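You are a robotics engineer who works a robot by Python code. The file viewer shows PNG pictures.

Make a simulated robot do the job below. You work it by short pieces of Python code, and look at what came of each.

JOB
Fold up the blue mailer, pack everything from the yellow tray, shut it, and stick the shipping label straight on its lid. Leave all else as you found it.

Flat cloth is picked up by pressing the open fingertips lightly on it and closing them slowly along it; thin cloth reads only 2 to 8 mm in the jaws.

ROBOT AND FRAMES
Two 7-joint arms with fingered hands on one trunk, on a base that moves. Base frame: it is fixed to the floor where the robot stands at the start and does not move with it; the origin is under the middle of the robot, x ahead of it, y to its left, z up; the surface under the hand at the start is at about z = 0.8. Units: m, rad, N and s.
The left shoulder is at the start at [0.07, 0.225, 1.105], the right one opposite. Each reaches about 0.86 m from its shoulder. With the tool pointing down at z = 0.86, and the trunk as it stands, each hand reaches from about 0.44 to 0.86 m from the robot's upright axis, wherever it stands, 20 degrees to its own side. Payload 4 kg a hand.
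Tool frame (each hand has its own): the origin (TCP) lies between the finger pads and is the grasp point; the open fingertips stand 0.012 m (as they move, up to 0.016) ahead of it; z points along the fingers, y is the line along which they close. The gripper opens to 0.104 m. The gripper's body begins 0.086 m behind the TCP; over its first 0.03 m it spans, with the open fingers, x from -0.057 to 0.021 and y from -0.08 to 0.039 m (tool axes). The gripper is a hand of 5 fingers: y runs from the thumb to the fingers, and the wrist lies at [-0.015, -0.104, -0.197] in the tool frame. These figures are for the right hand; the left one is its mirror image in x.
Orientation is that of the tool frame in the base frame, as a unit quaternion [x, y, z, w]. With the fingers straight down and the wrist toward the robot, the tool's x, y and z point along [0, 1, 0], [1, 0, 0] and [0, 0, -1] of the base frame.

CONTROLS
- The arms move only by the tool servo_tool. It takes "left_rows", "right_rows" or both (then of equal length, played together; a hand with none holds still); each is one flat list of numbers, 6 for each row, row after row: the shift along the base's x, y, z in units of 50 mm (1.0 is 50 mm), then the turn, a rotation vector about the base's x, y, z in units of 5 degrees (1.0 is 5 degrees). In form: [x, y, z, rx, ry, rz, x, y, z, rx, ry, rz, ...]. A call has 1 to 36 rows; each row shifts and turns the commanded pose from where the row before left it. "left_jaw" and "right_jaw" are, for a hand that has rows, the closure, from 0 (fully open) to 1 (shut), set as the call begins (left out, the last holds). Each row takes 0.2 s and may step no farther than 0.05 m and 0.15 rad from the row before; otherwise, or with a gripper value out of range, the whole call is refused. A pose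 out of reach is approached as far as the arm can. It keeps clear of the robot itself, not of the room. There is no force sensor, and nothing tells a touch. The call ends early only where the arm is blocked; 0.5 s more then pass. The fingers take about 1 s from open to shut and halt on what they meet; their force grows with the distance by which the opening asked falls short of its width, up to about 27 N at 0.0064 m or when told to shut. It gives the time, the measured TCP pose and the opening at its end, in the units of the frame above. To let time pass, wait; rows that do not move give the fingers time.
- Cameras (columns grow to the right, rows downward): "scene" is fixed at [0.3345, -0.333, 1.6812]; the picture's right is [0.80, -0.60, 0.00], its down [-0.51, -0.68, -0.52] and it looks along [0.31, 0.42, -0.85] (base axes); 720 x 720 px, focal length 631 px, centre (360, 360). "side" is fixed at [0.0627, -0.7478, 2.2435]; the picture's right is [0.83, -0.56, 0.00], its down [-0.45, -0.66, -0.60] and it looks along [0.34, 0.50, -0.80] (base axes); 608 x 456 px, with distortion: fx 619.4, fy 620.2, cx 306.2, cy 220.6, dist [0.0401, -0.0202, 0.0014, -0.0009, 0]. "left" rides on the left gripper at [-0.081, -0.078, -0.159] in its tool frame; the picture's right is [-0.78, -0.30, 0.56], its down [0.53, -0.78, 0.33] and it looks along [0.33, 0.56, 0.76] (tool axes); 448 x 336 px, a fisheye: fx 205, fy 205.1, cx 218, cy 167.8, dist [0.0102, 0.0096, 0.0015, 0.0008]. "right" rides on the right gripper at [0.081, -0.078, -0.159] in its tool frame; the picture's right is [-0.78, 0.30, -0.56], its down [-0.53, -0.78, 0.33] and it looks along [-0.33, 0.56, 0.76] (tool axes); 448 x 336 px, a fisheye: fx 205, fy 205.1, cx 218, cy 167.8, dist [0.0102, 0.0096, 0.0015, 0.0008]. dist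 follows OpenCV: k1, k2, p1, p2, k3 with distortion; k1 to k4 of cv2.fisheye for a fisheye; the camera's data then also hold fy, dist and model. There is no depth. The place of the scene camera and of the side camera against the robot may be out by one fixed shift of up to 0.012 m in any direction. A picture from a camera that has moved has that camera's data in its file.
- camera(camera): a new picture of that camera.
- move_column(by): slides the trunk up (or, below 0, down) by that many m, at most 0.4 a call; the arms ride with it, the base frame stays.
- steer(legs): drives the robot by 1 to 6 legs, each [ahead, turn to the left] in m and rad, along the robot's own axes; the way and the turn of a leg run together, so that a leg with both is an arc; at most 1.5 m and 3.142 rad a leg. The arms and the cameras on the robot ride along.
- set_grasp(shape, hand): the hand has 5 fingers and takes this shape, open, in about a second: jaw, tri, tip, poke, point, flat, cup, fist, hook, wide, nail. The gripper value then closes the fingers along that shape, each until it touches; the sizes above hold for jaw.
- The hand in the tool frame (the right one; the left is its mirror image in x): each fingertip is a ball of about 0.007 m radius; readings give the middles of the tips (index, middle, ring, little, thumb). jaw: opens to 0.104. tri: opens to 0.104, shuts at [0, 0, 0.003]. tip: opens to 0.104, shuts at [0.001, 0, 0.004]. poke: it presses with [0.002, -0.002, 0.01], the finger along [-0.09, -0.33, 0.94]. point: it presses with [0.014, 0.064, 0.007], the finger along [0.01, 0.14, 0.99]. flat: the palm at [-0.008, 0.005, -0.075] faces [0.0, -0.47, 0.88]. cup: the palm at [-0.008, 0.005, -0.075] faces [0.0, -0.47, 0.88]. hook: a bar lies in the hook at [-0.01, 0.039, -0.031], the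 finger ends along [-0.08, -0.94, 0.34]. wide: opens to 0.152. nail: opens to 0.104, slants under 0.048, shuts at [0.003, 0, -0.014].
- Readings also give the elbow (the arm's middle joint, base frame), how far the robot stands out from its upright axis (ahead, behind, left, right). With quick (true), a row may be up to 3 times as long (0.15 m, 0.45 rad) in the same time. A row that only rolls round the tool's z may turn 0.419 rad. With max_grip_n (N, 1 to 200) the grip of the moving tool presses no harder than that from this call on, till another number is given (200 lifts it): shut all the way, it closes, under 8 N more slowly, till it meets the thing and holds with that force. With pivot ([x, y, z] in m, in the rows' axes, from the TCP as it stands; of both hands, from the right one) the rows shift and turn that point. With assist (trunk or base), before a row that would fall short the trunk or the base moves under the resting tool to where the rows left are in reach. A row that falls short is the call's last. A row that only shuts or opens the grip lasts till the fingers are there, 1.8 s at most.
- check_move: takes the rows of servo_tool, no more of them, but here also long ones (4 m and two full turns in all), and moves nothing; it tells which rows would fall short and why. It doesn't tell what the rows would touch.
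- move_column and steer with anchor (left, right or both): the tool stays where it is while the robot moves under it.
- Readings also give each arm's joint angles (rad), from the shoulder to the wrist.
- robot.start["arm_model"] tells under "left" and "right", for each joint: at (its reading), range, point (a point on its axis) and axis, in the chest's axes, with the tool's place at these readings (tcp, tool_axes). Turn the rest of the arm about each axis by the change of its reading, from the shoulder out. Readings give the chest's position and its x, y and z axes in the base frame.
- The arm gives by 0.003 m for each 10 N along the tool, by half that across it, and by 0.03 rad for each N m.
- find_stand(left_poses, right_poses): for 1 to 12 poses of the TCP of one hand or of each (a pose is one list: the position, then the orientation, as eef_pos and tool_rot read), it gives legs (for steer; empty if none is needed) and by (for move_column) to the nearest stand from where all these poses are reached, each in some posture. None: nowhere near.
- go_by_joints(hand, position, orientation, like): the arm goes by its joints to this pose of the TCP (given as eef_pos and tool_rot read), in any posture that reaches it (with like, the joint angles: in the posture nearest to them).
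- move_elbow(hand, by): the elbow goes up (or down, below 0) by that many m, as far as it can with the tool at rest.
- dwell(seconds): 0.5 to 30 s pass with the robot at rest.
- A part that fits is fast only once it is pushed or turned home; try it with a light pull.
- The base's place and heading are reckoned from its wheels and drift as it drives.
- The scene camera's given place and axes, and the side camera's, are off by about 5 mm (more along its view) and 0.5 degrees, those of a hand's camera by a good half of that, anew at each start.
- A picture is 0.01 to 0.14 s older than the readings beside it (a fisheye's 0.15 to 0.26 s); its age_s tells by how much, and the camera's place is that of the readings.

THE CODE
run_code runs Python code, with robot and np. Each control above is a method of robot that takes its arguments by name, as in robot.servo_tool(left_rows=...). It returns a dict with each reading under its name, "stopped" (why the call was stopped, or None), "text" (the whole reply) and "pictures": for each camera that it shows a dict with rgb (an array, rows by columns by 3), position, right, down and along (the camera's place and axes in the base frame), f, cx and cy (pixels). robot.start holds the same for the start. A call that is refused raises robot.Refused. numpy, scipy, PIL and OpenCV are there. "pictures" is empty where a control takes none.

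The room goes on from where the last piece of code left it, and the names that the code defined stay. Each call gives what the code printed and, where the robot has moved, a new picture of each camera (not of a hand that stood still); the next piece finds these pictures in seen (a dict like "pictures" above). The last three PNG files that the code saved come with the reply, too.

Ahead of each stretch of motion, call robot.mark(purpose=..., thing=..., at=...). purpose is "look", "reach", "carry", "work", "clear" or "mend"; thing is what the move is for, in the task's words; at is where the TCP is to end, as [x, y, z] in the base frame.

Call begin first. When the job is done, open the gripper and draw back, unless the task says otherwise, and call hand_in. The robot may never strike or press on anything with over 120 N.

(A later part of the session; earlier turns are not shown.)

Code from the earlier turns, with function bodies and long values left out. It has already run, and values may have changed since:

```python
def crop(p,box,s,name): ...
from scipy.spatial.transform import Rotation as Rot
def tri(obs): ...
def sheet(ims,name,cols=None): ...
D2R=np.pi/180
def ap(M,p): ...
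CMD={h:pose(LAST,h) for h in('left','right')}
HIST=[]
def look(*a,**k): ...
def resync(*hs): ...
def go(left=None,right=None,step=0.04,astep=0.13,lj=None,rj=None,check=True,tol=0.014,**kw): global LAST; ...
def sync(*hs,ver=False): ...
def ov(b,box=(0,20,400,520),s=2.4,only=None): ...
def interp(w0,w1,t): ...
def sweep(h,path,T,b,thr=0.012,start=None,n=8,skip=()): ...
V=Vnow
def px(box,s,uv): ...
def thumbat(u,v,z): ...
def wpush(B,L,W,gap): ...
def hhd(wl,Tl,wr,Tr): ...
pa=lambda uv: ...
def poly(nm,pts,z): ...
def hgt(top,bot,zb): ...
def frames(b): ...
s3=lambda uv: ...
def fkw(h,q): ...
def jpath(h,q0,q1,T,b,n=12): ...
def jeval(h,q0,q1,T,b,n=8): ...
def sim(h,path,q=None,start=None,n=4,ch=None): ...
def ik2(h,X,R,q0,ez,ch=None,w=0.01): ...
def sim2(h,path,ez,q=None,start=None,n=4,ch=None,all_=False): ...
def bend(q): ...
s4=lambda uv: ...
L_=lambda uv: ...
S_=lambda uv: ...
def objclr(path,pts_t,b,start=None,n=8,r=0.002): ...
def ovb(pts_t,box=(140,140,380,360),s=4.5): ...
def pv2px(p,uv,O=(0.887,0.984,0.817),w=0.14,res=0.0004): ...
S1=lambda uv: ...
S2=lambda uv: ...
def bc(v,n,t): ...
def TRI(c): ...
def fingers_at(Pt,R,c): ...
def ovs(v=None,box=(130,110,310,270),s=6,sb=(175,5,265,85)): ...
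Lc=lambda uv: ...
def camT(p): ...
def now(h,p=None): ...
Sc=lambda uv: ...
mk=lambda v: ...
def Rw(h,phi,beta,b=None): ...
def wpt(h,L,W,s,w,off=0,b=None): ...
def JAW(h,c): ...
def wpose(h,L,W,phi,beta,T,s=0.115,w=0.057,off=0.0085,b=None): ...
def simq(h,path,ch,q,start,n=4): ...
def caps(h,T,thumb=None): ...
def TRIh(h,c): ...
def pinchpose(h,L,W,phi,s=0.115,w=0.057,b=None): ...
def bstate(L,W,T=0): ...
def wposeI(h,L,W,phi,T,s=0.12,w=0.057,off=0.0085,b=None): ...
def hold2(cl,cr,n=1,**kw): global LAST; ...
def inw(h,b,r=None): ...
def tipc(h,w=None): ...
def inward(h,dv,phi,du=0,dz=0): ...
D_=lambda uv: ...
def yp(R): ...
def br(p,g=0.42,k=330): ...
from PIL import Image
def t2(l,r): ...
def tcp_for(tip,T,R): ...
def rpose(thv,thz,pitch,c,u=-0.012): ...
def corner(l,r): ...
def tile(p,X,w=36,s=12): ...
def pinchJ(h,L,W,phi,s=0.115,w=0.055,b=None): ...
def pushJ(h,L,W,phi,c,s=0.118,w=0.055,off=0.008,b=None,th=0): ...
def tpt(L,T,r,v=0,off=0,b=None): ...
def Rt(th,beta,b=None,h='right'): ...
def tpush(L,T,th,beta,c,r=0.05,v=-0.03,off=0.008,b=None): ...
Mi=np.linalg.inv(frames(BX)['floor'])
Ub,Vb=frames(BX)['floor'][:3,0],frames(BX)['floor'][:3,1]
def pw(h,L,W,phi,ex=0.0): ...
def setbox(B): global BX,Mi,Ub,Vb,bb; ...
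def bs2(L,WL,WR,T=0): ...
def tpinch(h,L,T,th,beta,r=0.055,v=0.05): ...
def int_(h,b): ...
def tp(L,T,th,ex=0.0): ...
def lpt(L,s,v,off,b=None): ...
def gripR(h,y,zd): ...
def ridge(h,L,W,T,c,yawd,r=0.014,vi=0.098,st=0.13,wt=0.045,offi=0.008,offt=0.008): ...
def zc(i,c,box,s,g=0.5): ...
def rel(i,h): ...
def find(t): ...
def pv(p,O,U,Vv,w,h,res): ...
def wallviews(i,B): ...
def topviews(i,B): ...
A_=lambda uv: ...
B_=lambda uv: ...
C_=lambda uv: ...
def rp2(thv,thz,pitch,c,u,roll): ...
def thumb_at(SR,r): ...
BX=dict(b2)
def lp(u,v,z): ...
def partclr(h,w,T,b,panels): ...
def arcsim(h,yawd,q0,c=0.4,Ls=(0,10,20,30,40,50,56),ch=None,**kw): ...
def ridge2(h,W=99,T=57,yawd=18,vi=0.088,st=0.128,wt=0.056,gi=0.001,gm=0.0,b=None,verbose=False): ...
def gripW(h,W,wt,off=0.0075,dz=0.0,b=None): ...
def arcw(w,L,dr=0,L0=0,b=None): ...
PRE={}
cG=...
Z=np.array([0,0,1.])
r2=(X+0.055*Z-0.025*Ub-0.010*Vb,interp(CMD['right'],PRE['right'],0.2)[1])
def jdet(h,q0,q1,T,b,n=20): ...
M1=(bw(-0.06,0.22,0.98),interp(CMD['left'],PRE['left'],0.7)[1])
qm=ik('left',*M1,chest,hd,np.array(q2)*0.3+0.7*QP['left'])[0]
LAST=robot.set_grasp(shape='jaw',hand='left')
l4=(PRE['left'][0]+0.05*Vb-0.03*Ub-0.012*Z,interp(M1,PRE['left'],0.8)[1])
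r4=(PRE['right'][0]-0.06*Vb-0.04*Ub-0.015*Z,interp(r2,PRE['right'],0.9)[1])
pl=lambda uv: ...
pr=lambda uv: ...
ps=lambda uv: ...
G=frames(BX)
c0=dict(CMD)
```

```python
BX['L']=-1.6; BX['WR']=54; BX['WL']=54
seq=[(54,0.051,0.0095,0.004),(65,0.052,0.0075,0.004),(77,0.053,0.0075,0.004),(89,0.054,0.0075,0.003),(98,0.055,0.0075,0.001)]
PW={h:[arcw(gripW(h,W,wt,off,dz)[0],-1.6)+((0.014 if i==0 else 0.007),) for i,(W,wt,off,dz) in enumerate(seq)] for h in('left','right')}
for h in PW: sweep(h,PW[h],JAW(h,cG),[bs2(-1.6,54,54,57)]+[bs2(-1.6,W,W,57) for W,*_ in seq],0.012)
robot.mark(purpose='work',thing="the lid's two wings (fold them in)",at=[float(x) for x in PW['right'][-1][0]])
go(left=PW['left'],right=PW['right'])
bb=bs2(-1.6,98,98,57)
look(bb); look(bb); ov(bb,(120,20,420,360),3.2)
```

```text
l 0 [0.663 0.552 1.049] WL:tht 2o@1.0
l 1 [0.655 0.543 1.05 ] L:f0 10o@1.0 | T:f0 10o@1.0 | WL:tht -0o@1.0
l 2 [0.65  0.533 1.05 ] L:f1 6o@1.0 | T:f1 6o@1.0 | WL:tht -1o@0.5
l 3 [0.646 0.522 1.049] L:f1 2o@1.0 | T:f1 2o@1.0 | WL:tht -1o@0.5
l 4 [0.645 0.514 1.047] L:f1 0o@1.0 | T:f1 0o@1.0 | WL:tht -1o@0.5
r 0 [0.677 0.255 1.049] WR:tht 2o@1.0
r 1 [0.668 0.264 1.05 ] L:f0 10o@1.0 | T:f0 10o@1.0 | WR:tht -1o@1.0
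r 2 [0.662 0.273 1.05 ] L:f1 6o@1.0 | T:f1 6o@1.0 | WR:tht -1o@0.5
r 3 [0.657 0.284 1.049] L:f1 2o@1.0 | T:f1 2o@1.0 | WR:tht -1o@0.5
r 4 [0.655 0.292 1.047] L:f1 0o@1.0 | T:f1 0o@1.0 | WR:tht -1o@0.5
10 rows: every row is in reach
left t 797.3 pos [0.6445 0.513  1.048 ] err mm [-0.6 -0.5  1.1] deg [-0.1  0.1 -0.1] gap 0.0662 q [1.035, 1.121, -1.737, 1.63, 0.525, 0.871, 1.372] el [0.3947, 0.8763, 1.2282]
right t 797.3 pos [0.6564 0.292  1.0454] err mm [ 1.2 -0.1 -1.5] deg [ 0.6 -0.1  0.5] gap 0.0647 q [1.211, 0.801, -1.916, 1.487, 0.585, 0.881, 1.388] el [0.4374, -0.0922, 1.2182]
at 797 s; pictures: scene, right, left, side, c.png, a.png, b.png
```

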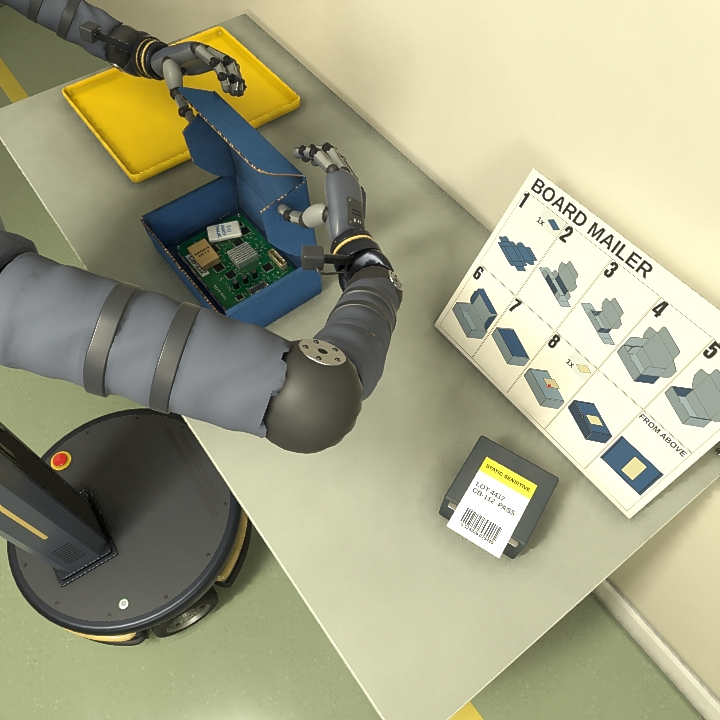

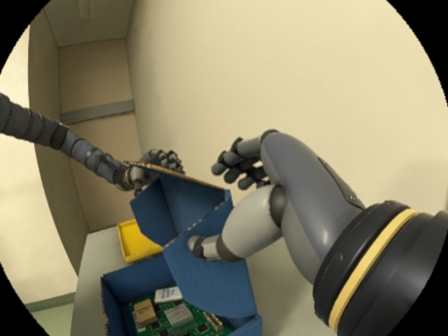

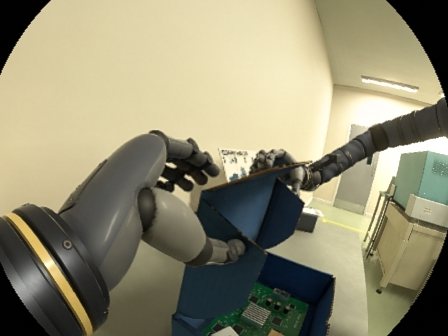

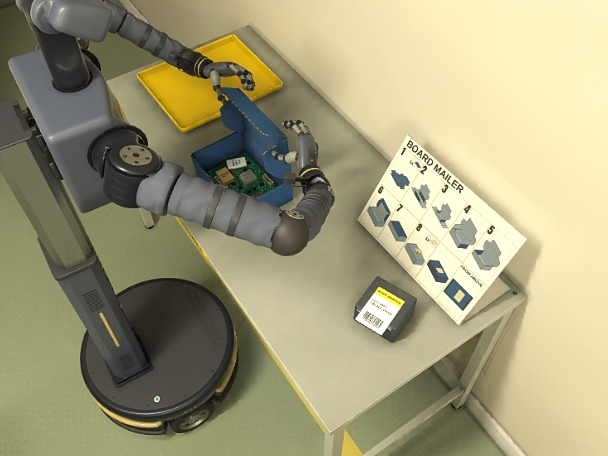

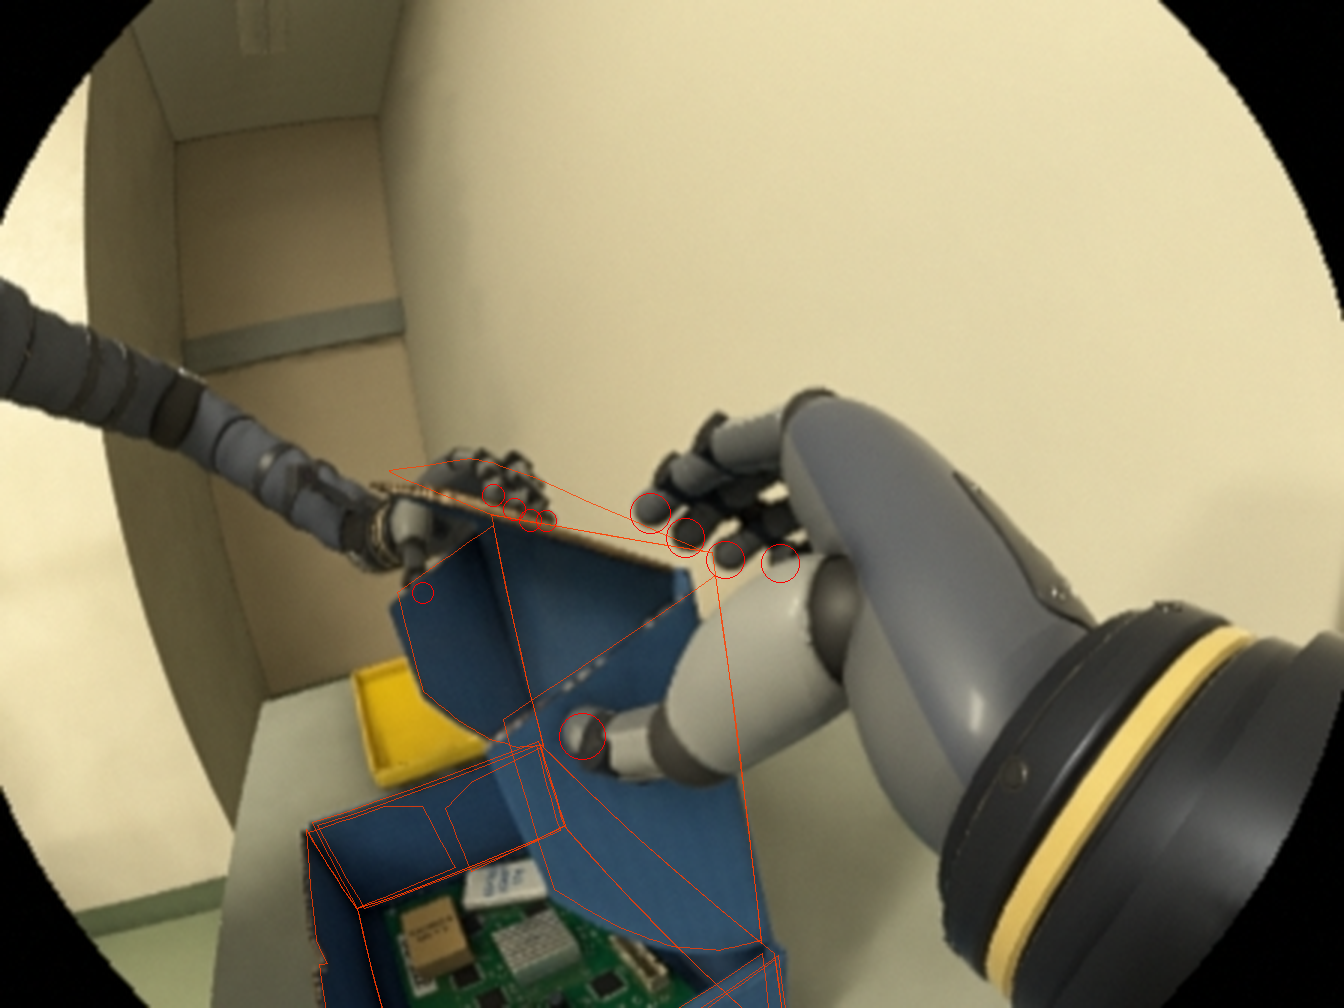

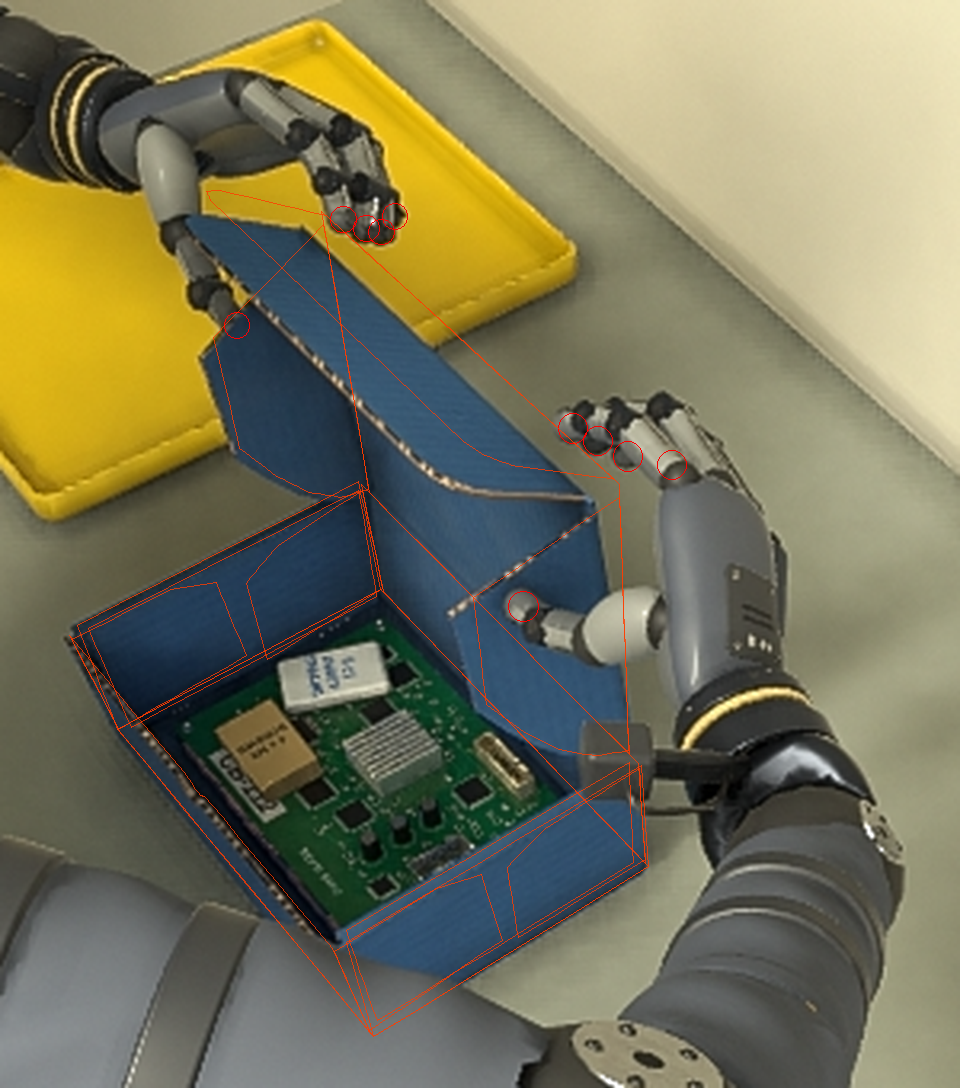

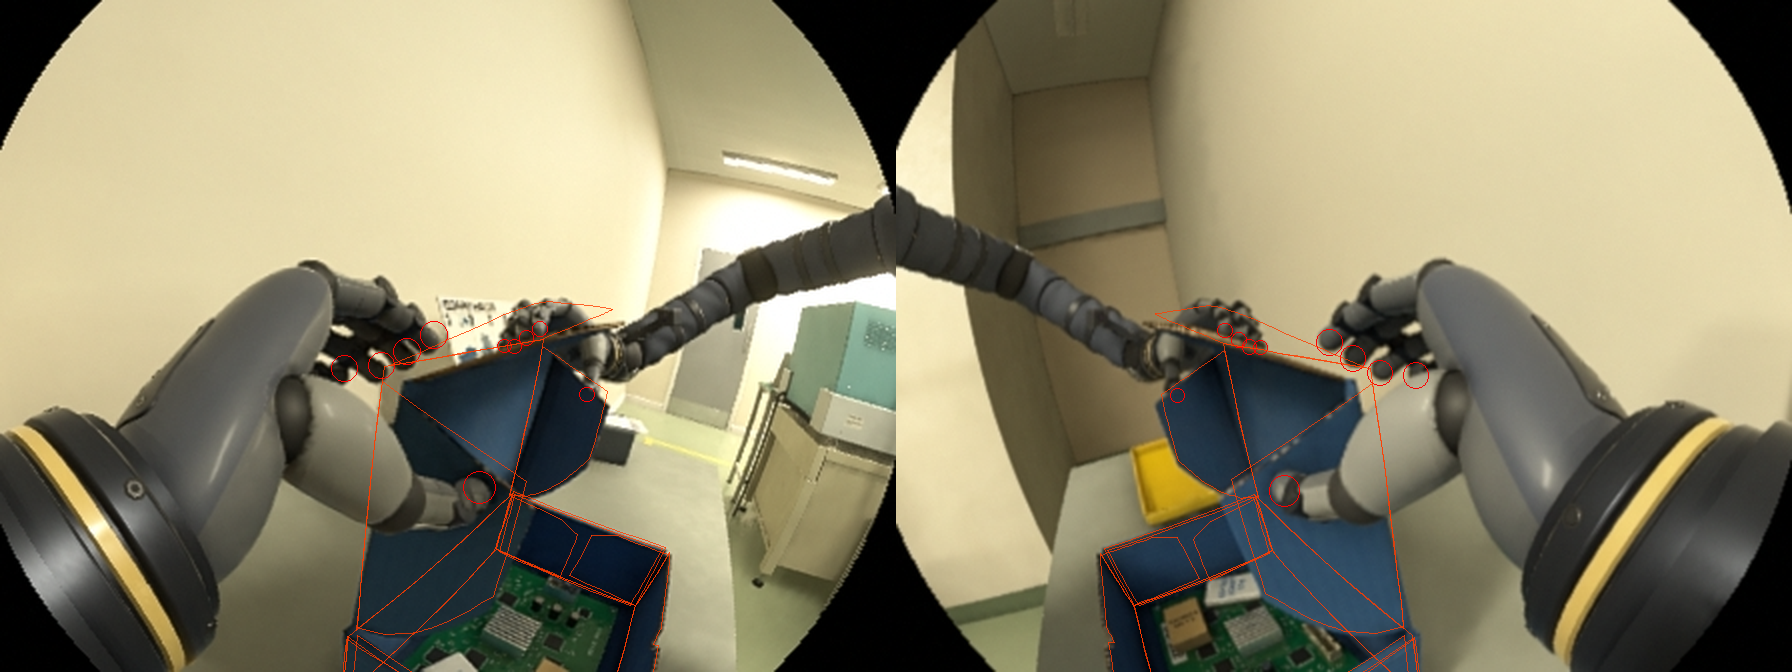

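```python
W0={h:gripW(h,98.5,0.055,0.0075,0.0)[0] for h in('left','right')}
def lidpath(h,Ls,drs,step=0.009): return [arcw(W0[h],L,dr)+(step,) for L,dr in zip(Ls,drs)]
Ls=[3,8,13,18]; drs=[-0.0005,-0.0015,-0.002,-0.0015]
P={h:lidpath(h,Ls,drs) for h in W0}
robot.mark(purpose='work',thing="the mailer's lid (lower it with the wings going inside)",at=[float(x) for x in arcw(W0['right'],54)[0]])
go(left=P['left'],right=P['right'])
bb=bs2(18,98,98,57)
look(bb); look(bb); ov(bb,(120,20,420,360),3.2)
```

```text
8 rows: every row is in reach
left t 799.5 pos [0.5921 0.5113 1.0287] err mm [-0.5  0.7  0.8] deg [-0.2  0.2  0.3] gap 0.0667 q [0.853, 1.164, -1.663, 1.709, 0.524, 0.983, 0.92] el [0.3709, 0.8808, 1.2146]
right t 799.5 pos [0.6031 0.2896 1.0281] err mm [ 0.4 -0.6  0.2] deg [0.3 0.1 0.4] gap 0.0655 q [1.075, 0.873, -1.852, 1.592, 0.543, 0.953, 0.97] el [0.4073, -0.1047, 1.1976]
at 799 s; pictures: scene, right, left, side, c.png, a.png, b.png
```

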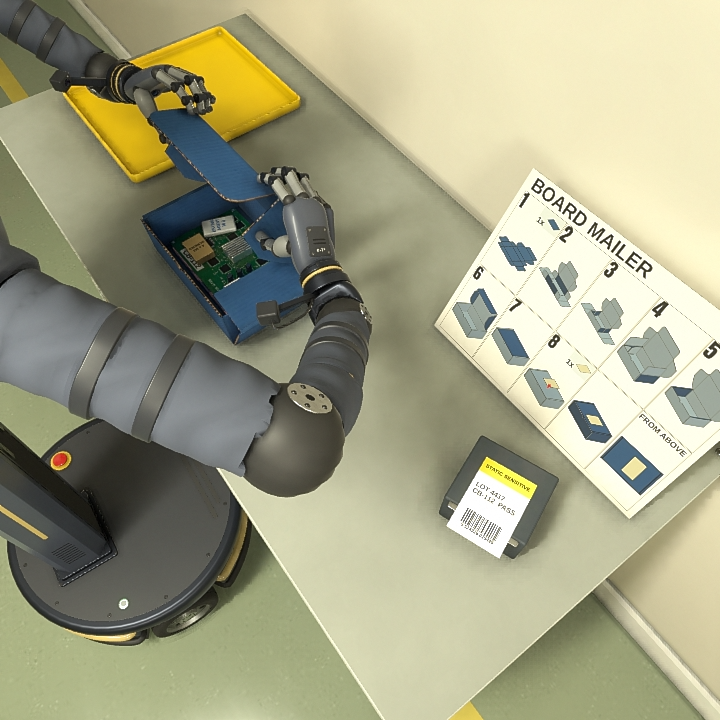

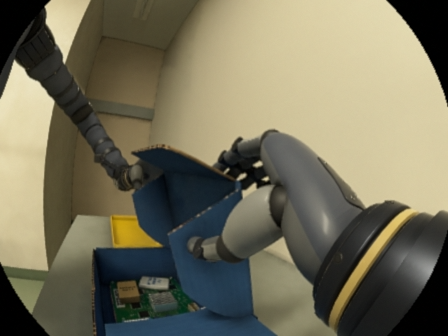

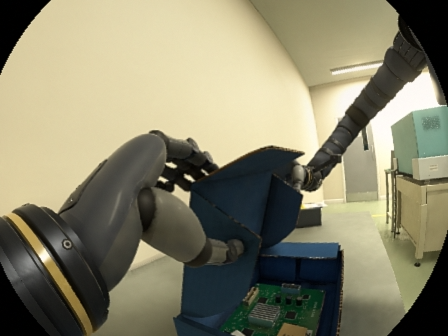

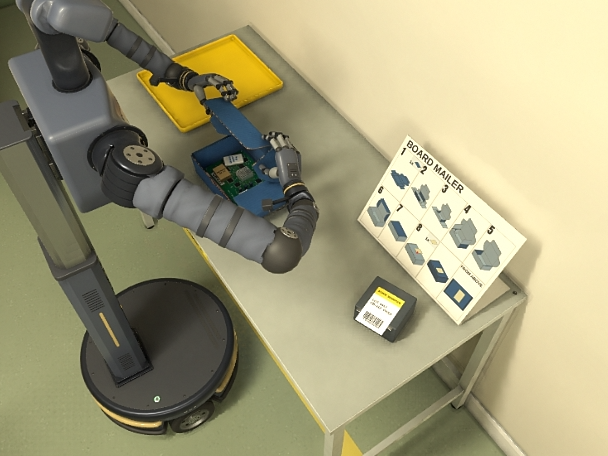

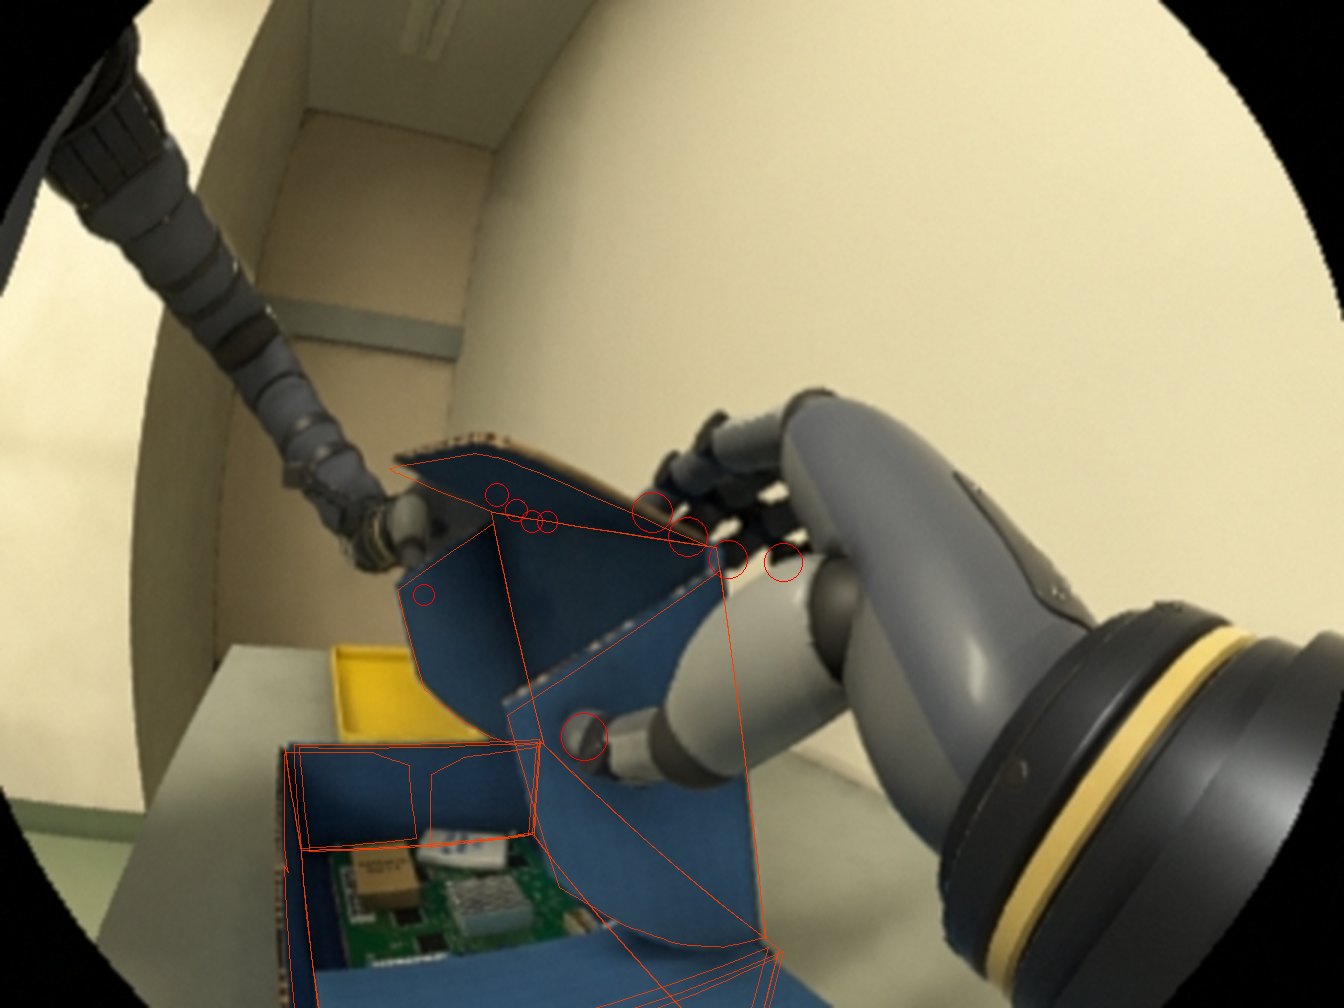

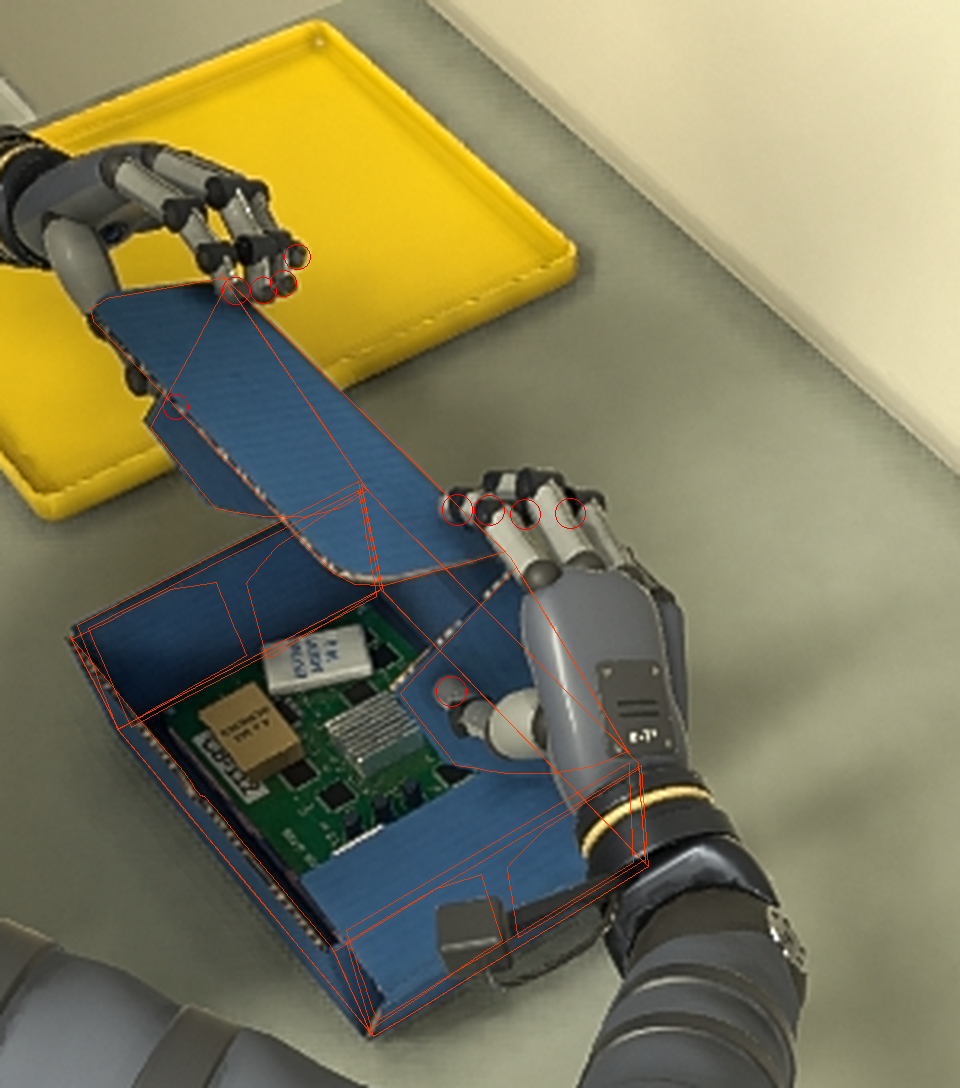

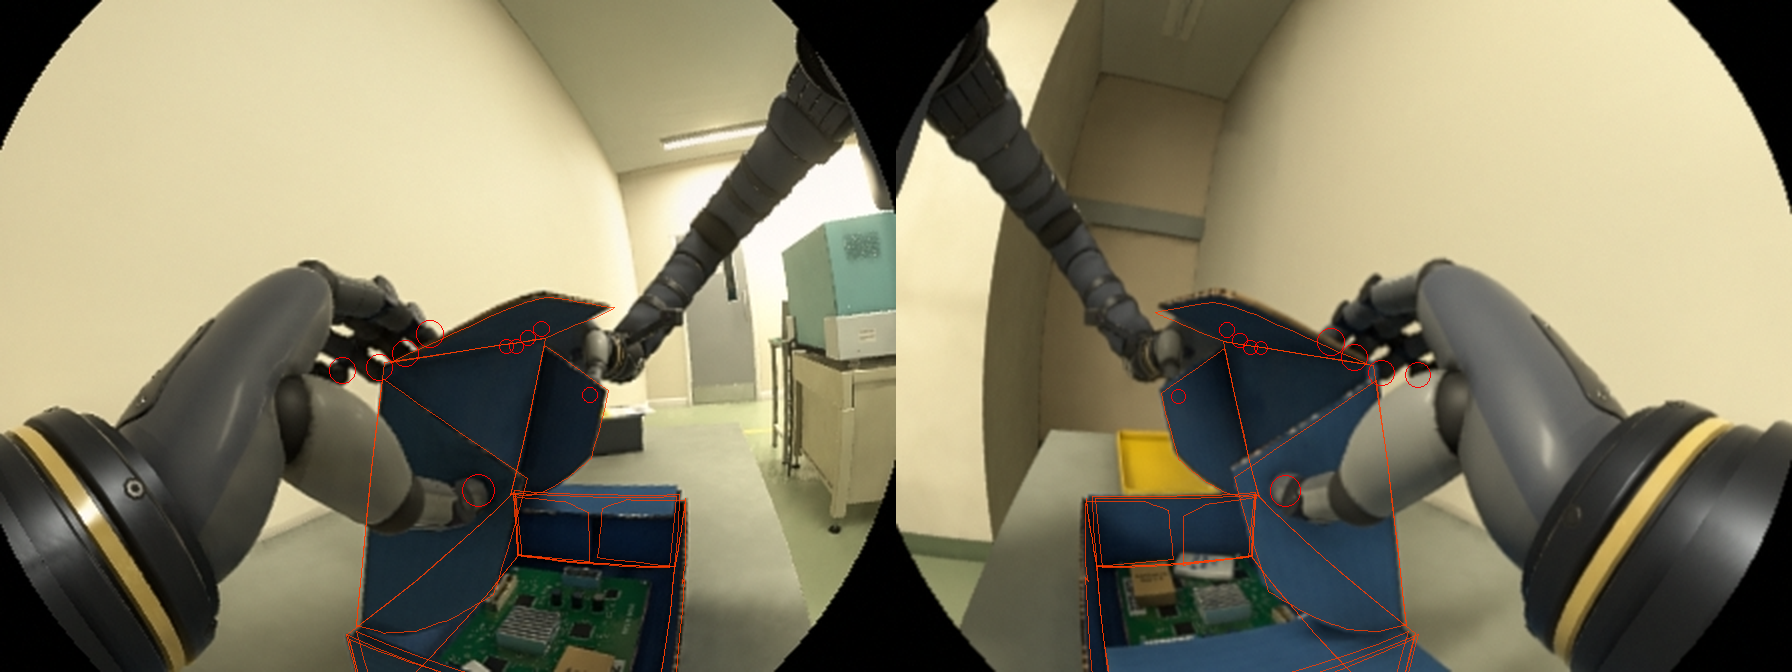

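```python
print(len(HIST))
print([i for i,(r,v) in enumerate(HIST) if 'click' in r['text'].lower()])
print(LAST.keys()); print(LAST['text'])
print(robot.start['text'][:3000])
```

```text
239
[]
dict_keys(['stopped', 'text', 'time_s', 'left_eef_pos', 'left_tool_rot', 'left_finger_gap', 'left_shape', 'left_fingertips', 'left_joint angles', 'left_elbow', 'right_eef_pos', 'right_tool_rot', 'right_finger_gap', 'right_shape', 'right_fingertips', 'right_joint angles', 'right_elbow', "left joints allow a turn about the tool's z of", "right joints allow a turn about the tool's z of", 'trunk travel left (down, up)', 'robot x, y, heading', 'stands out', 'chest position', 'chest axes', 'pictures'])
time_s: 799.5
left_eef_pos: [0.5921, 0.5113, 1.0287]
left_tool_rot: [0.801, 0.212, -0.134, 0.544]
left_finger_gap: 0.0667
left_shape: jaw
left_fingertips: [[-0.0059, 0.0416, 0.0037], [0.0114, 0.0405, 0.0035], [0.027, 0.0401, 0.0], [0.0429, 0.0436, -0.0123], [-0.0014, -0.0415, 0.0033]]
left_joint angles: [0.853, 1.164, -1.663, 1.709, 0.524, 0.983, 0.92]
left_elbow: [0.3709, 0.8808, 1.2146]
right_eef_pos: [0.6031, 0.2896, 1.0281]
right_tool_rot: [0.17, 0.811, 0.537, -0.161]
right_finger_gap: 0.0655
right_shape: jaw
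right_fingertips: [[0.0054, 0.0398, 0.0038], [-0.011, 0.0399, 0.0039], [-0.0281, 0.0394, 0.0007], [-0.0435, 0.043, -0.012], [0.0007, -0.0413, 0.0031]]
right_joint angles: [1.075, 0.873, -1.852, 1.592, 0.543, 0.953, 0.97]
right_elbow: [0.4073, -0.1047, 1.1976]
left joints allow a turn about the tool's z of: [6.283, -1.047]
right joints allow a turn about the tool's z of: [1.047, -6.283]
trunk travel left (down, up): [-0.805, 0.135]
robot x, y, heading: [0.1648, 0.3749, -0.045]
stands out: [0.518, 0.27, 0.588, 0.54]
chest position: [0.1655, 0.3712, 1.3112]
chest axes: [[0.9989, -0.0476, 0.0], [0.0476, 0.9989, 0.0], [0.0, 0.0, 1.0]]
time_s: 0.0
left_eef_pos: [0.4854, 0.3025, 1.0758]
left_tool_rot: [0.707, 0.708, 0.0, 0.0]
left_finger_gap: 0.1039
left_shape: jaw
left_fingertips: [[-0.0055, 0.0582, 0.003], [0.0106, 0.0594, 0.0031], [0.028, 0.0602, -0.0005], [0.0426, 0.0568, -0.0189], [0.0001, -0.0588, 0.0017]]
left_joint angles: [1.131, 0.902, -0.363, 2.058, 1.119, -2.009, 0.67]
left_elbow: [0.2686, 0.4826, 1.0336]
right_eef_pos: [0.422, -0.1259, 1.0277]
right_tool_rot: [0.707, 0.707, 0.0, 0.0]
right_finger_gap: 0.1036
right_shape: jaw
right_fingertips: [[0.0065, 0.0579, 0.0028], [-0.0109, 0.0586, 0.0043], [-0.0286, 0.0584, -0.0005], [-0.0435, 0.056, -0.0185], [-0.0005, -0.0592, 0.0018]]
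right_joint angles: [1.447, 0.668, -0.953, 2.337, 1.175, -2.011, 1.391]
right_elbow: [0.339, -0.4162, 1.083]
trunk travel left (down, up): [-0.6, 0.34]
robot x, y, heading: [0.0009, -0.0004, -0.002]
stands out: [0.561, 0.27, 0.561, 0.494]
chest position: [-0.0011, -0.0004, 1.105]
chest axes: [[1.0, 0.0, -0.0002], [0.0, 1.0, -0.0001], [0.0002, 0.0001, 1.0]]
at 799 s; pictures: none, as the robot has not moved
```

```python
crop(br(V['left'],0.55,300),(245,232,355,312),12,'a.png'); crop(V['scene'],(190,240,320,350),9,'b.png')
crop(br(V['right'],0.6,280),(85,230,295,336),7,'c.png')
```

```text
at 799 s; pictures: a.png, b.png, c.png
```

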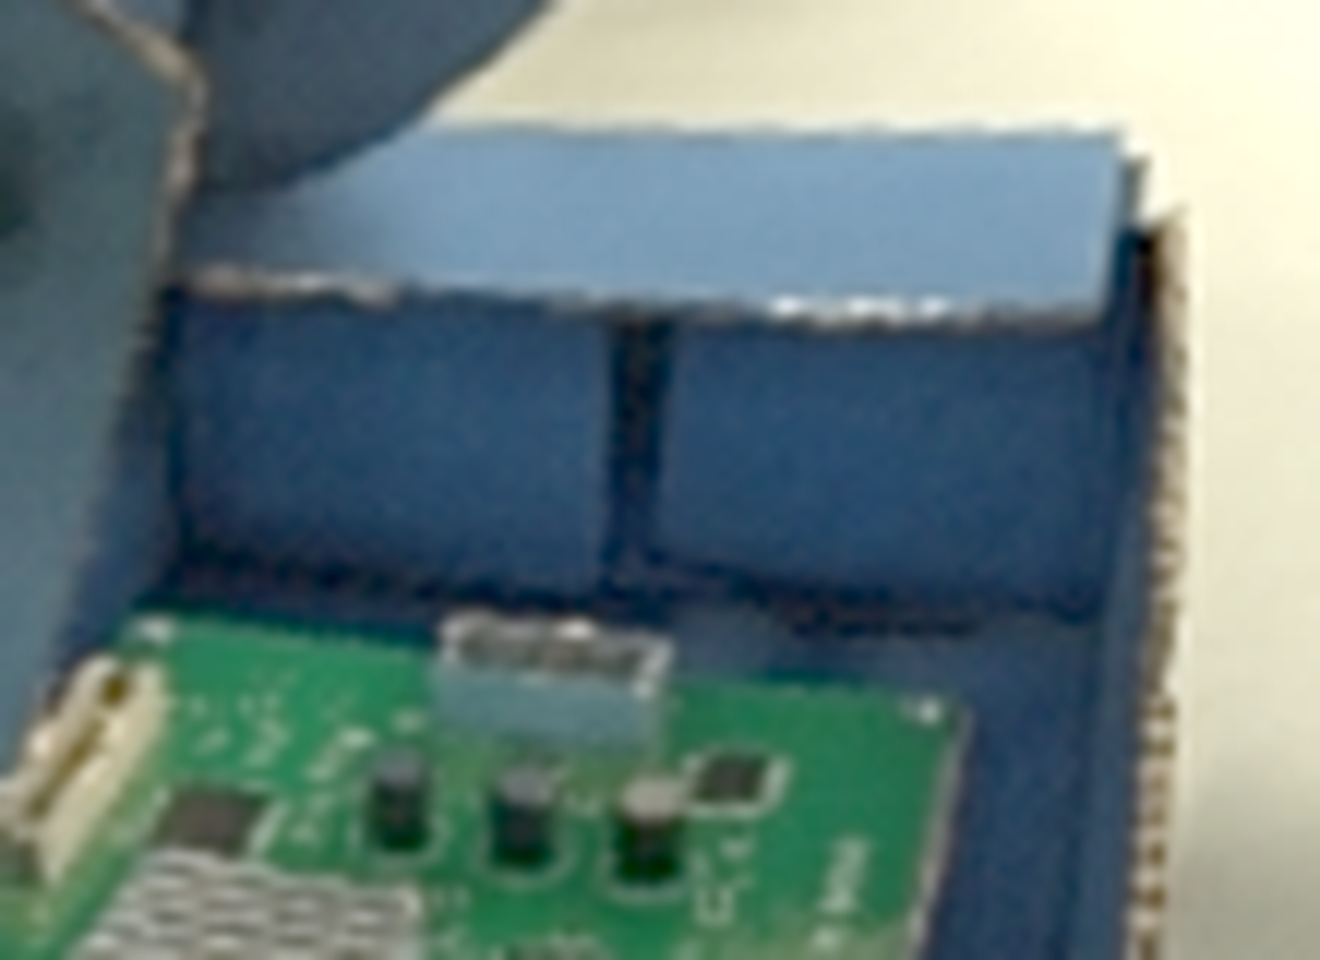

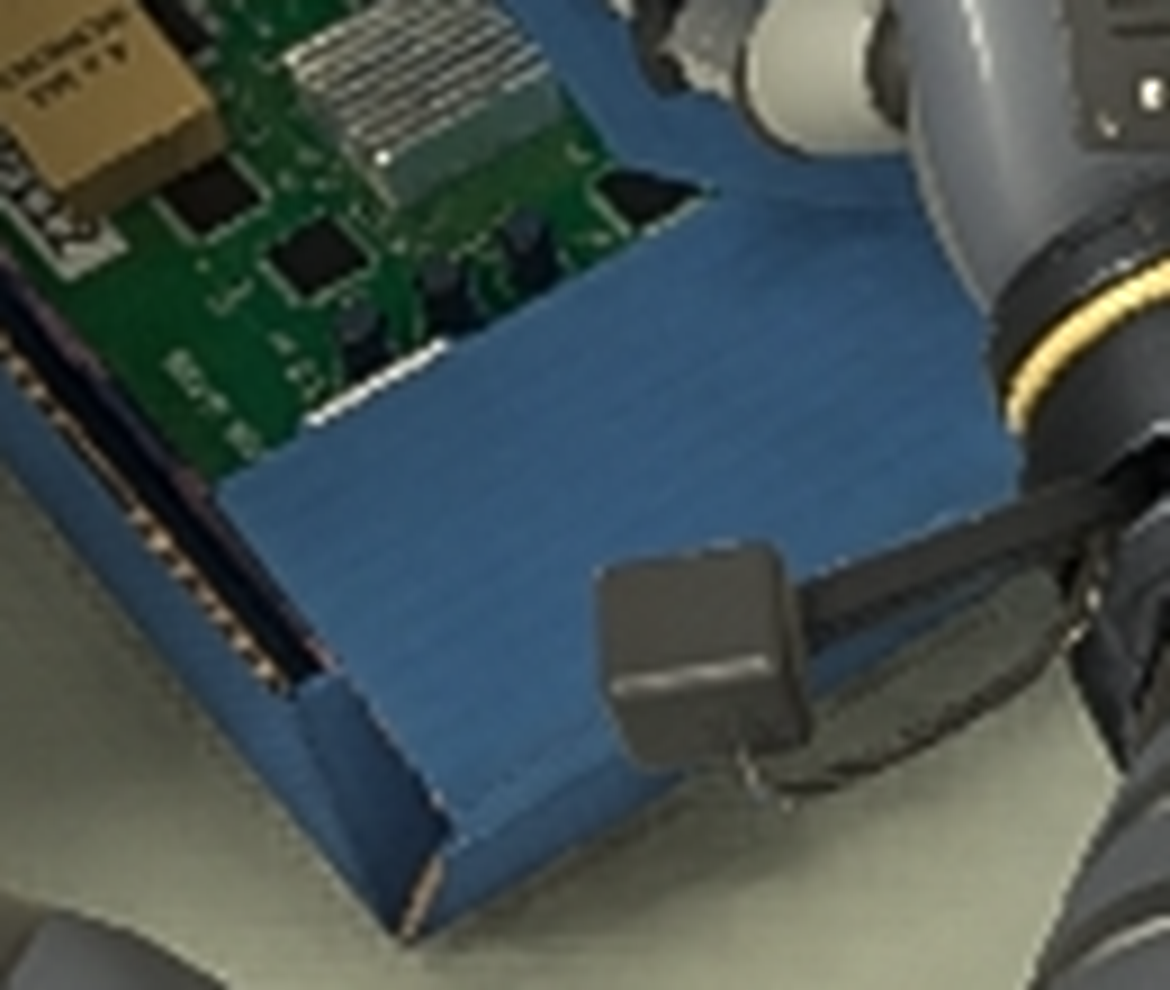

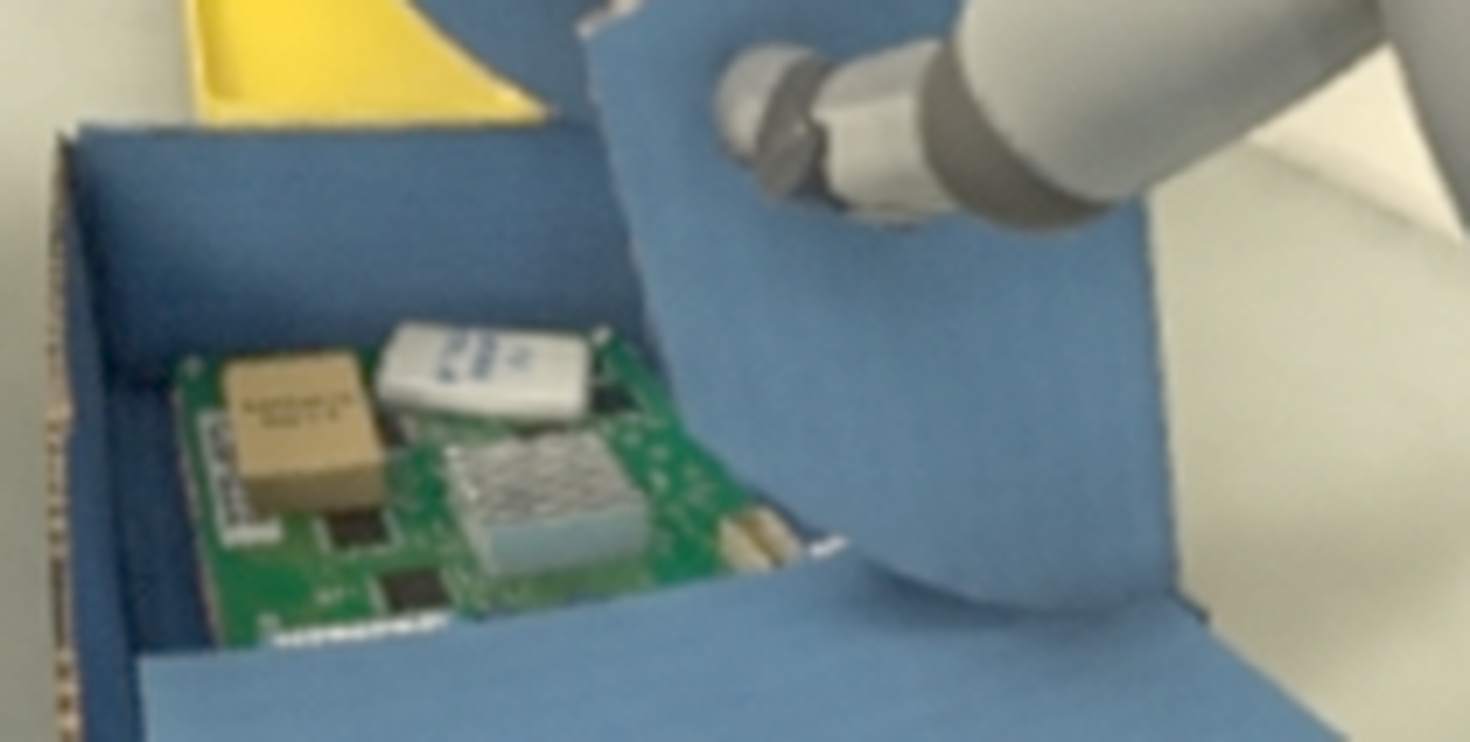

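```python
ts=[(i,r['time_s']) for i,(r,v) in enumerate(HIST)]
print(ts[120:])
idx=[]; last=None
for i,t in ts:
    if t>=780 and t!=last: idx.append(i+1 if i+1<len(HIST) and HIST[i+1][0]['time_s']==t else i)
    last=t
print(idx,[HIST[i][0]['time_s'] for i in idx])
sheet([Image.fromarray(HIST[i][1]['scene']['rgb']).crop((212,296,252,346)).resize((400,500),Image.BICUBIC) for i in idx[-4:]],'a.png')
sheet([Image.fromarray(HIST[i][1]['scene']['rgb']).crop((134,196,174,246)).resize((400,500),Image.BICUBIC) for i in idx[-4:]],'b.png')
sheet([Image.fromarray(HIST[i][1]['scene']['rgb']).crop((295,235,335,285)).resize((400,500),Image.BICUBIC) for i in idx[-4:]],'c.png')
```

```text
[(120, 544.4), (121, 545.7), (122, 550.4), (123, 550.4), (124, 552.2), (125, 553.1), (126, 555.5), (127, 559.9), (128, 566.4), (129, 569.0), (130, 570.5), (131, 575.6), (132, 578.3), (133, 584.0), (134, 586.0), (135, 587.5), (136, 589.2), (137, 590.8), (138, 593.0), (139, 598.5), (140, 601.2), (141, 606.5), (142, 607.7), (143, 609.1), (144, 610.6), (145, 615.2), (146, 616.7), (147, 620.4), (148, 626.5), (149, 631.3), (150, 633.7), (151, 635.4), (152, 635.4), (153, 638.8), (154, 645.6), (155, 648.1), (156, 648.9), (157, 648.9), (158, 652.4), (159, 653.4), (160, 657.3), (161, 658.6), (162, 659.3), (163, 661.5), (164, 664.3), (165, 668.7), (166, 669.3), (167, 671.3), (168, 672.8), (169, 673.4), (170, 676.4), (171, 682.6), (172, 693.5), (173, 695.7), (174, 697.0), (175, 697.9), (176, 698.9), (177, 700.4), (178, 702.4), (179, 706.2), (180, 706.7), (181, 708.3), (182, 709.4), (183, 710.3), (184, 711.4), (185, 712.6), (186, 715.4), (187, 715.4), (188, 717.3), (189, 720.1), (190, 726.0), (191, 726.0), (192, 730.3), (193, 732.6), (194, 732.6), (195, 734.4), (196, 734.4), (197, 738.0), (198, 740.4), (199, 740.4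), (200, 740.4), (201, 743.6), (202, 748.8), (203, 748.8), (204, 748.8), (205, 751.3), (206, 751.3), (207, 753.6), (208, 753.6), (209, 756.4), (210, 756.4), (211, 756.4), (212, 763.2), (213, 763.2), (214, 765.7), (215, 765.7), (216, 769.0), (217, 775.1), (218, 775.1), (219, 776.6), (220, 776.6), (221, 778.5), (222, 778.5), (223, 779.7), (224, 779.7), (225, 781.1), (226, 781.1), (227, 783.7), (228, 783.7), (229, 785.6), (230, 785.6), (231, 788.6), (232, 788.6), (233, 794.8), (234, 794.8), (235, 797.3), (236, 797.3), (237, 799.5), (238, 799.5)]
[226, 228, 230, 232, 234, 236, 238] [781.1, 783.7, 785.6, 788.6, 794.8, 797.3, 799.5]
at 799 s; pictures: a.png, b.png, c.png
```

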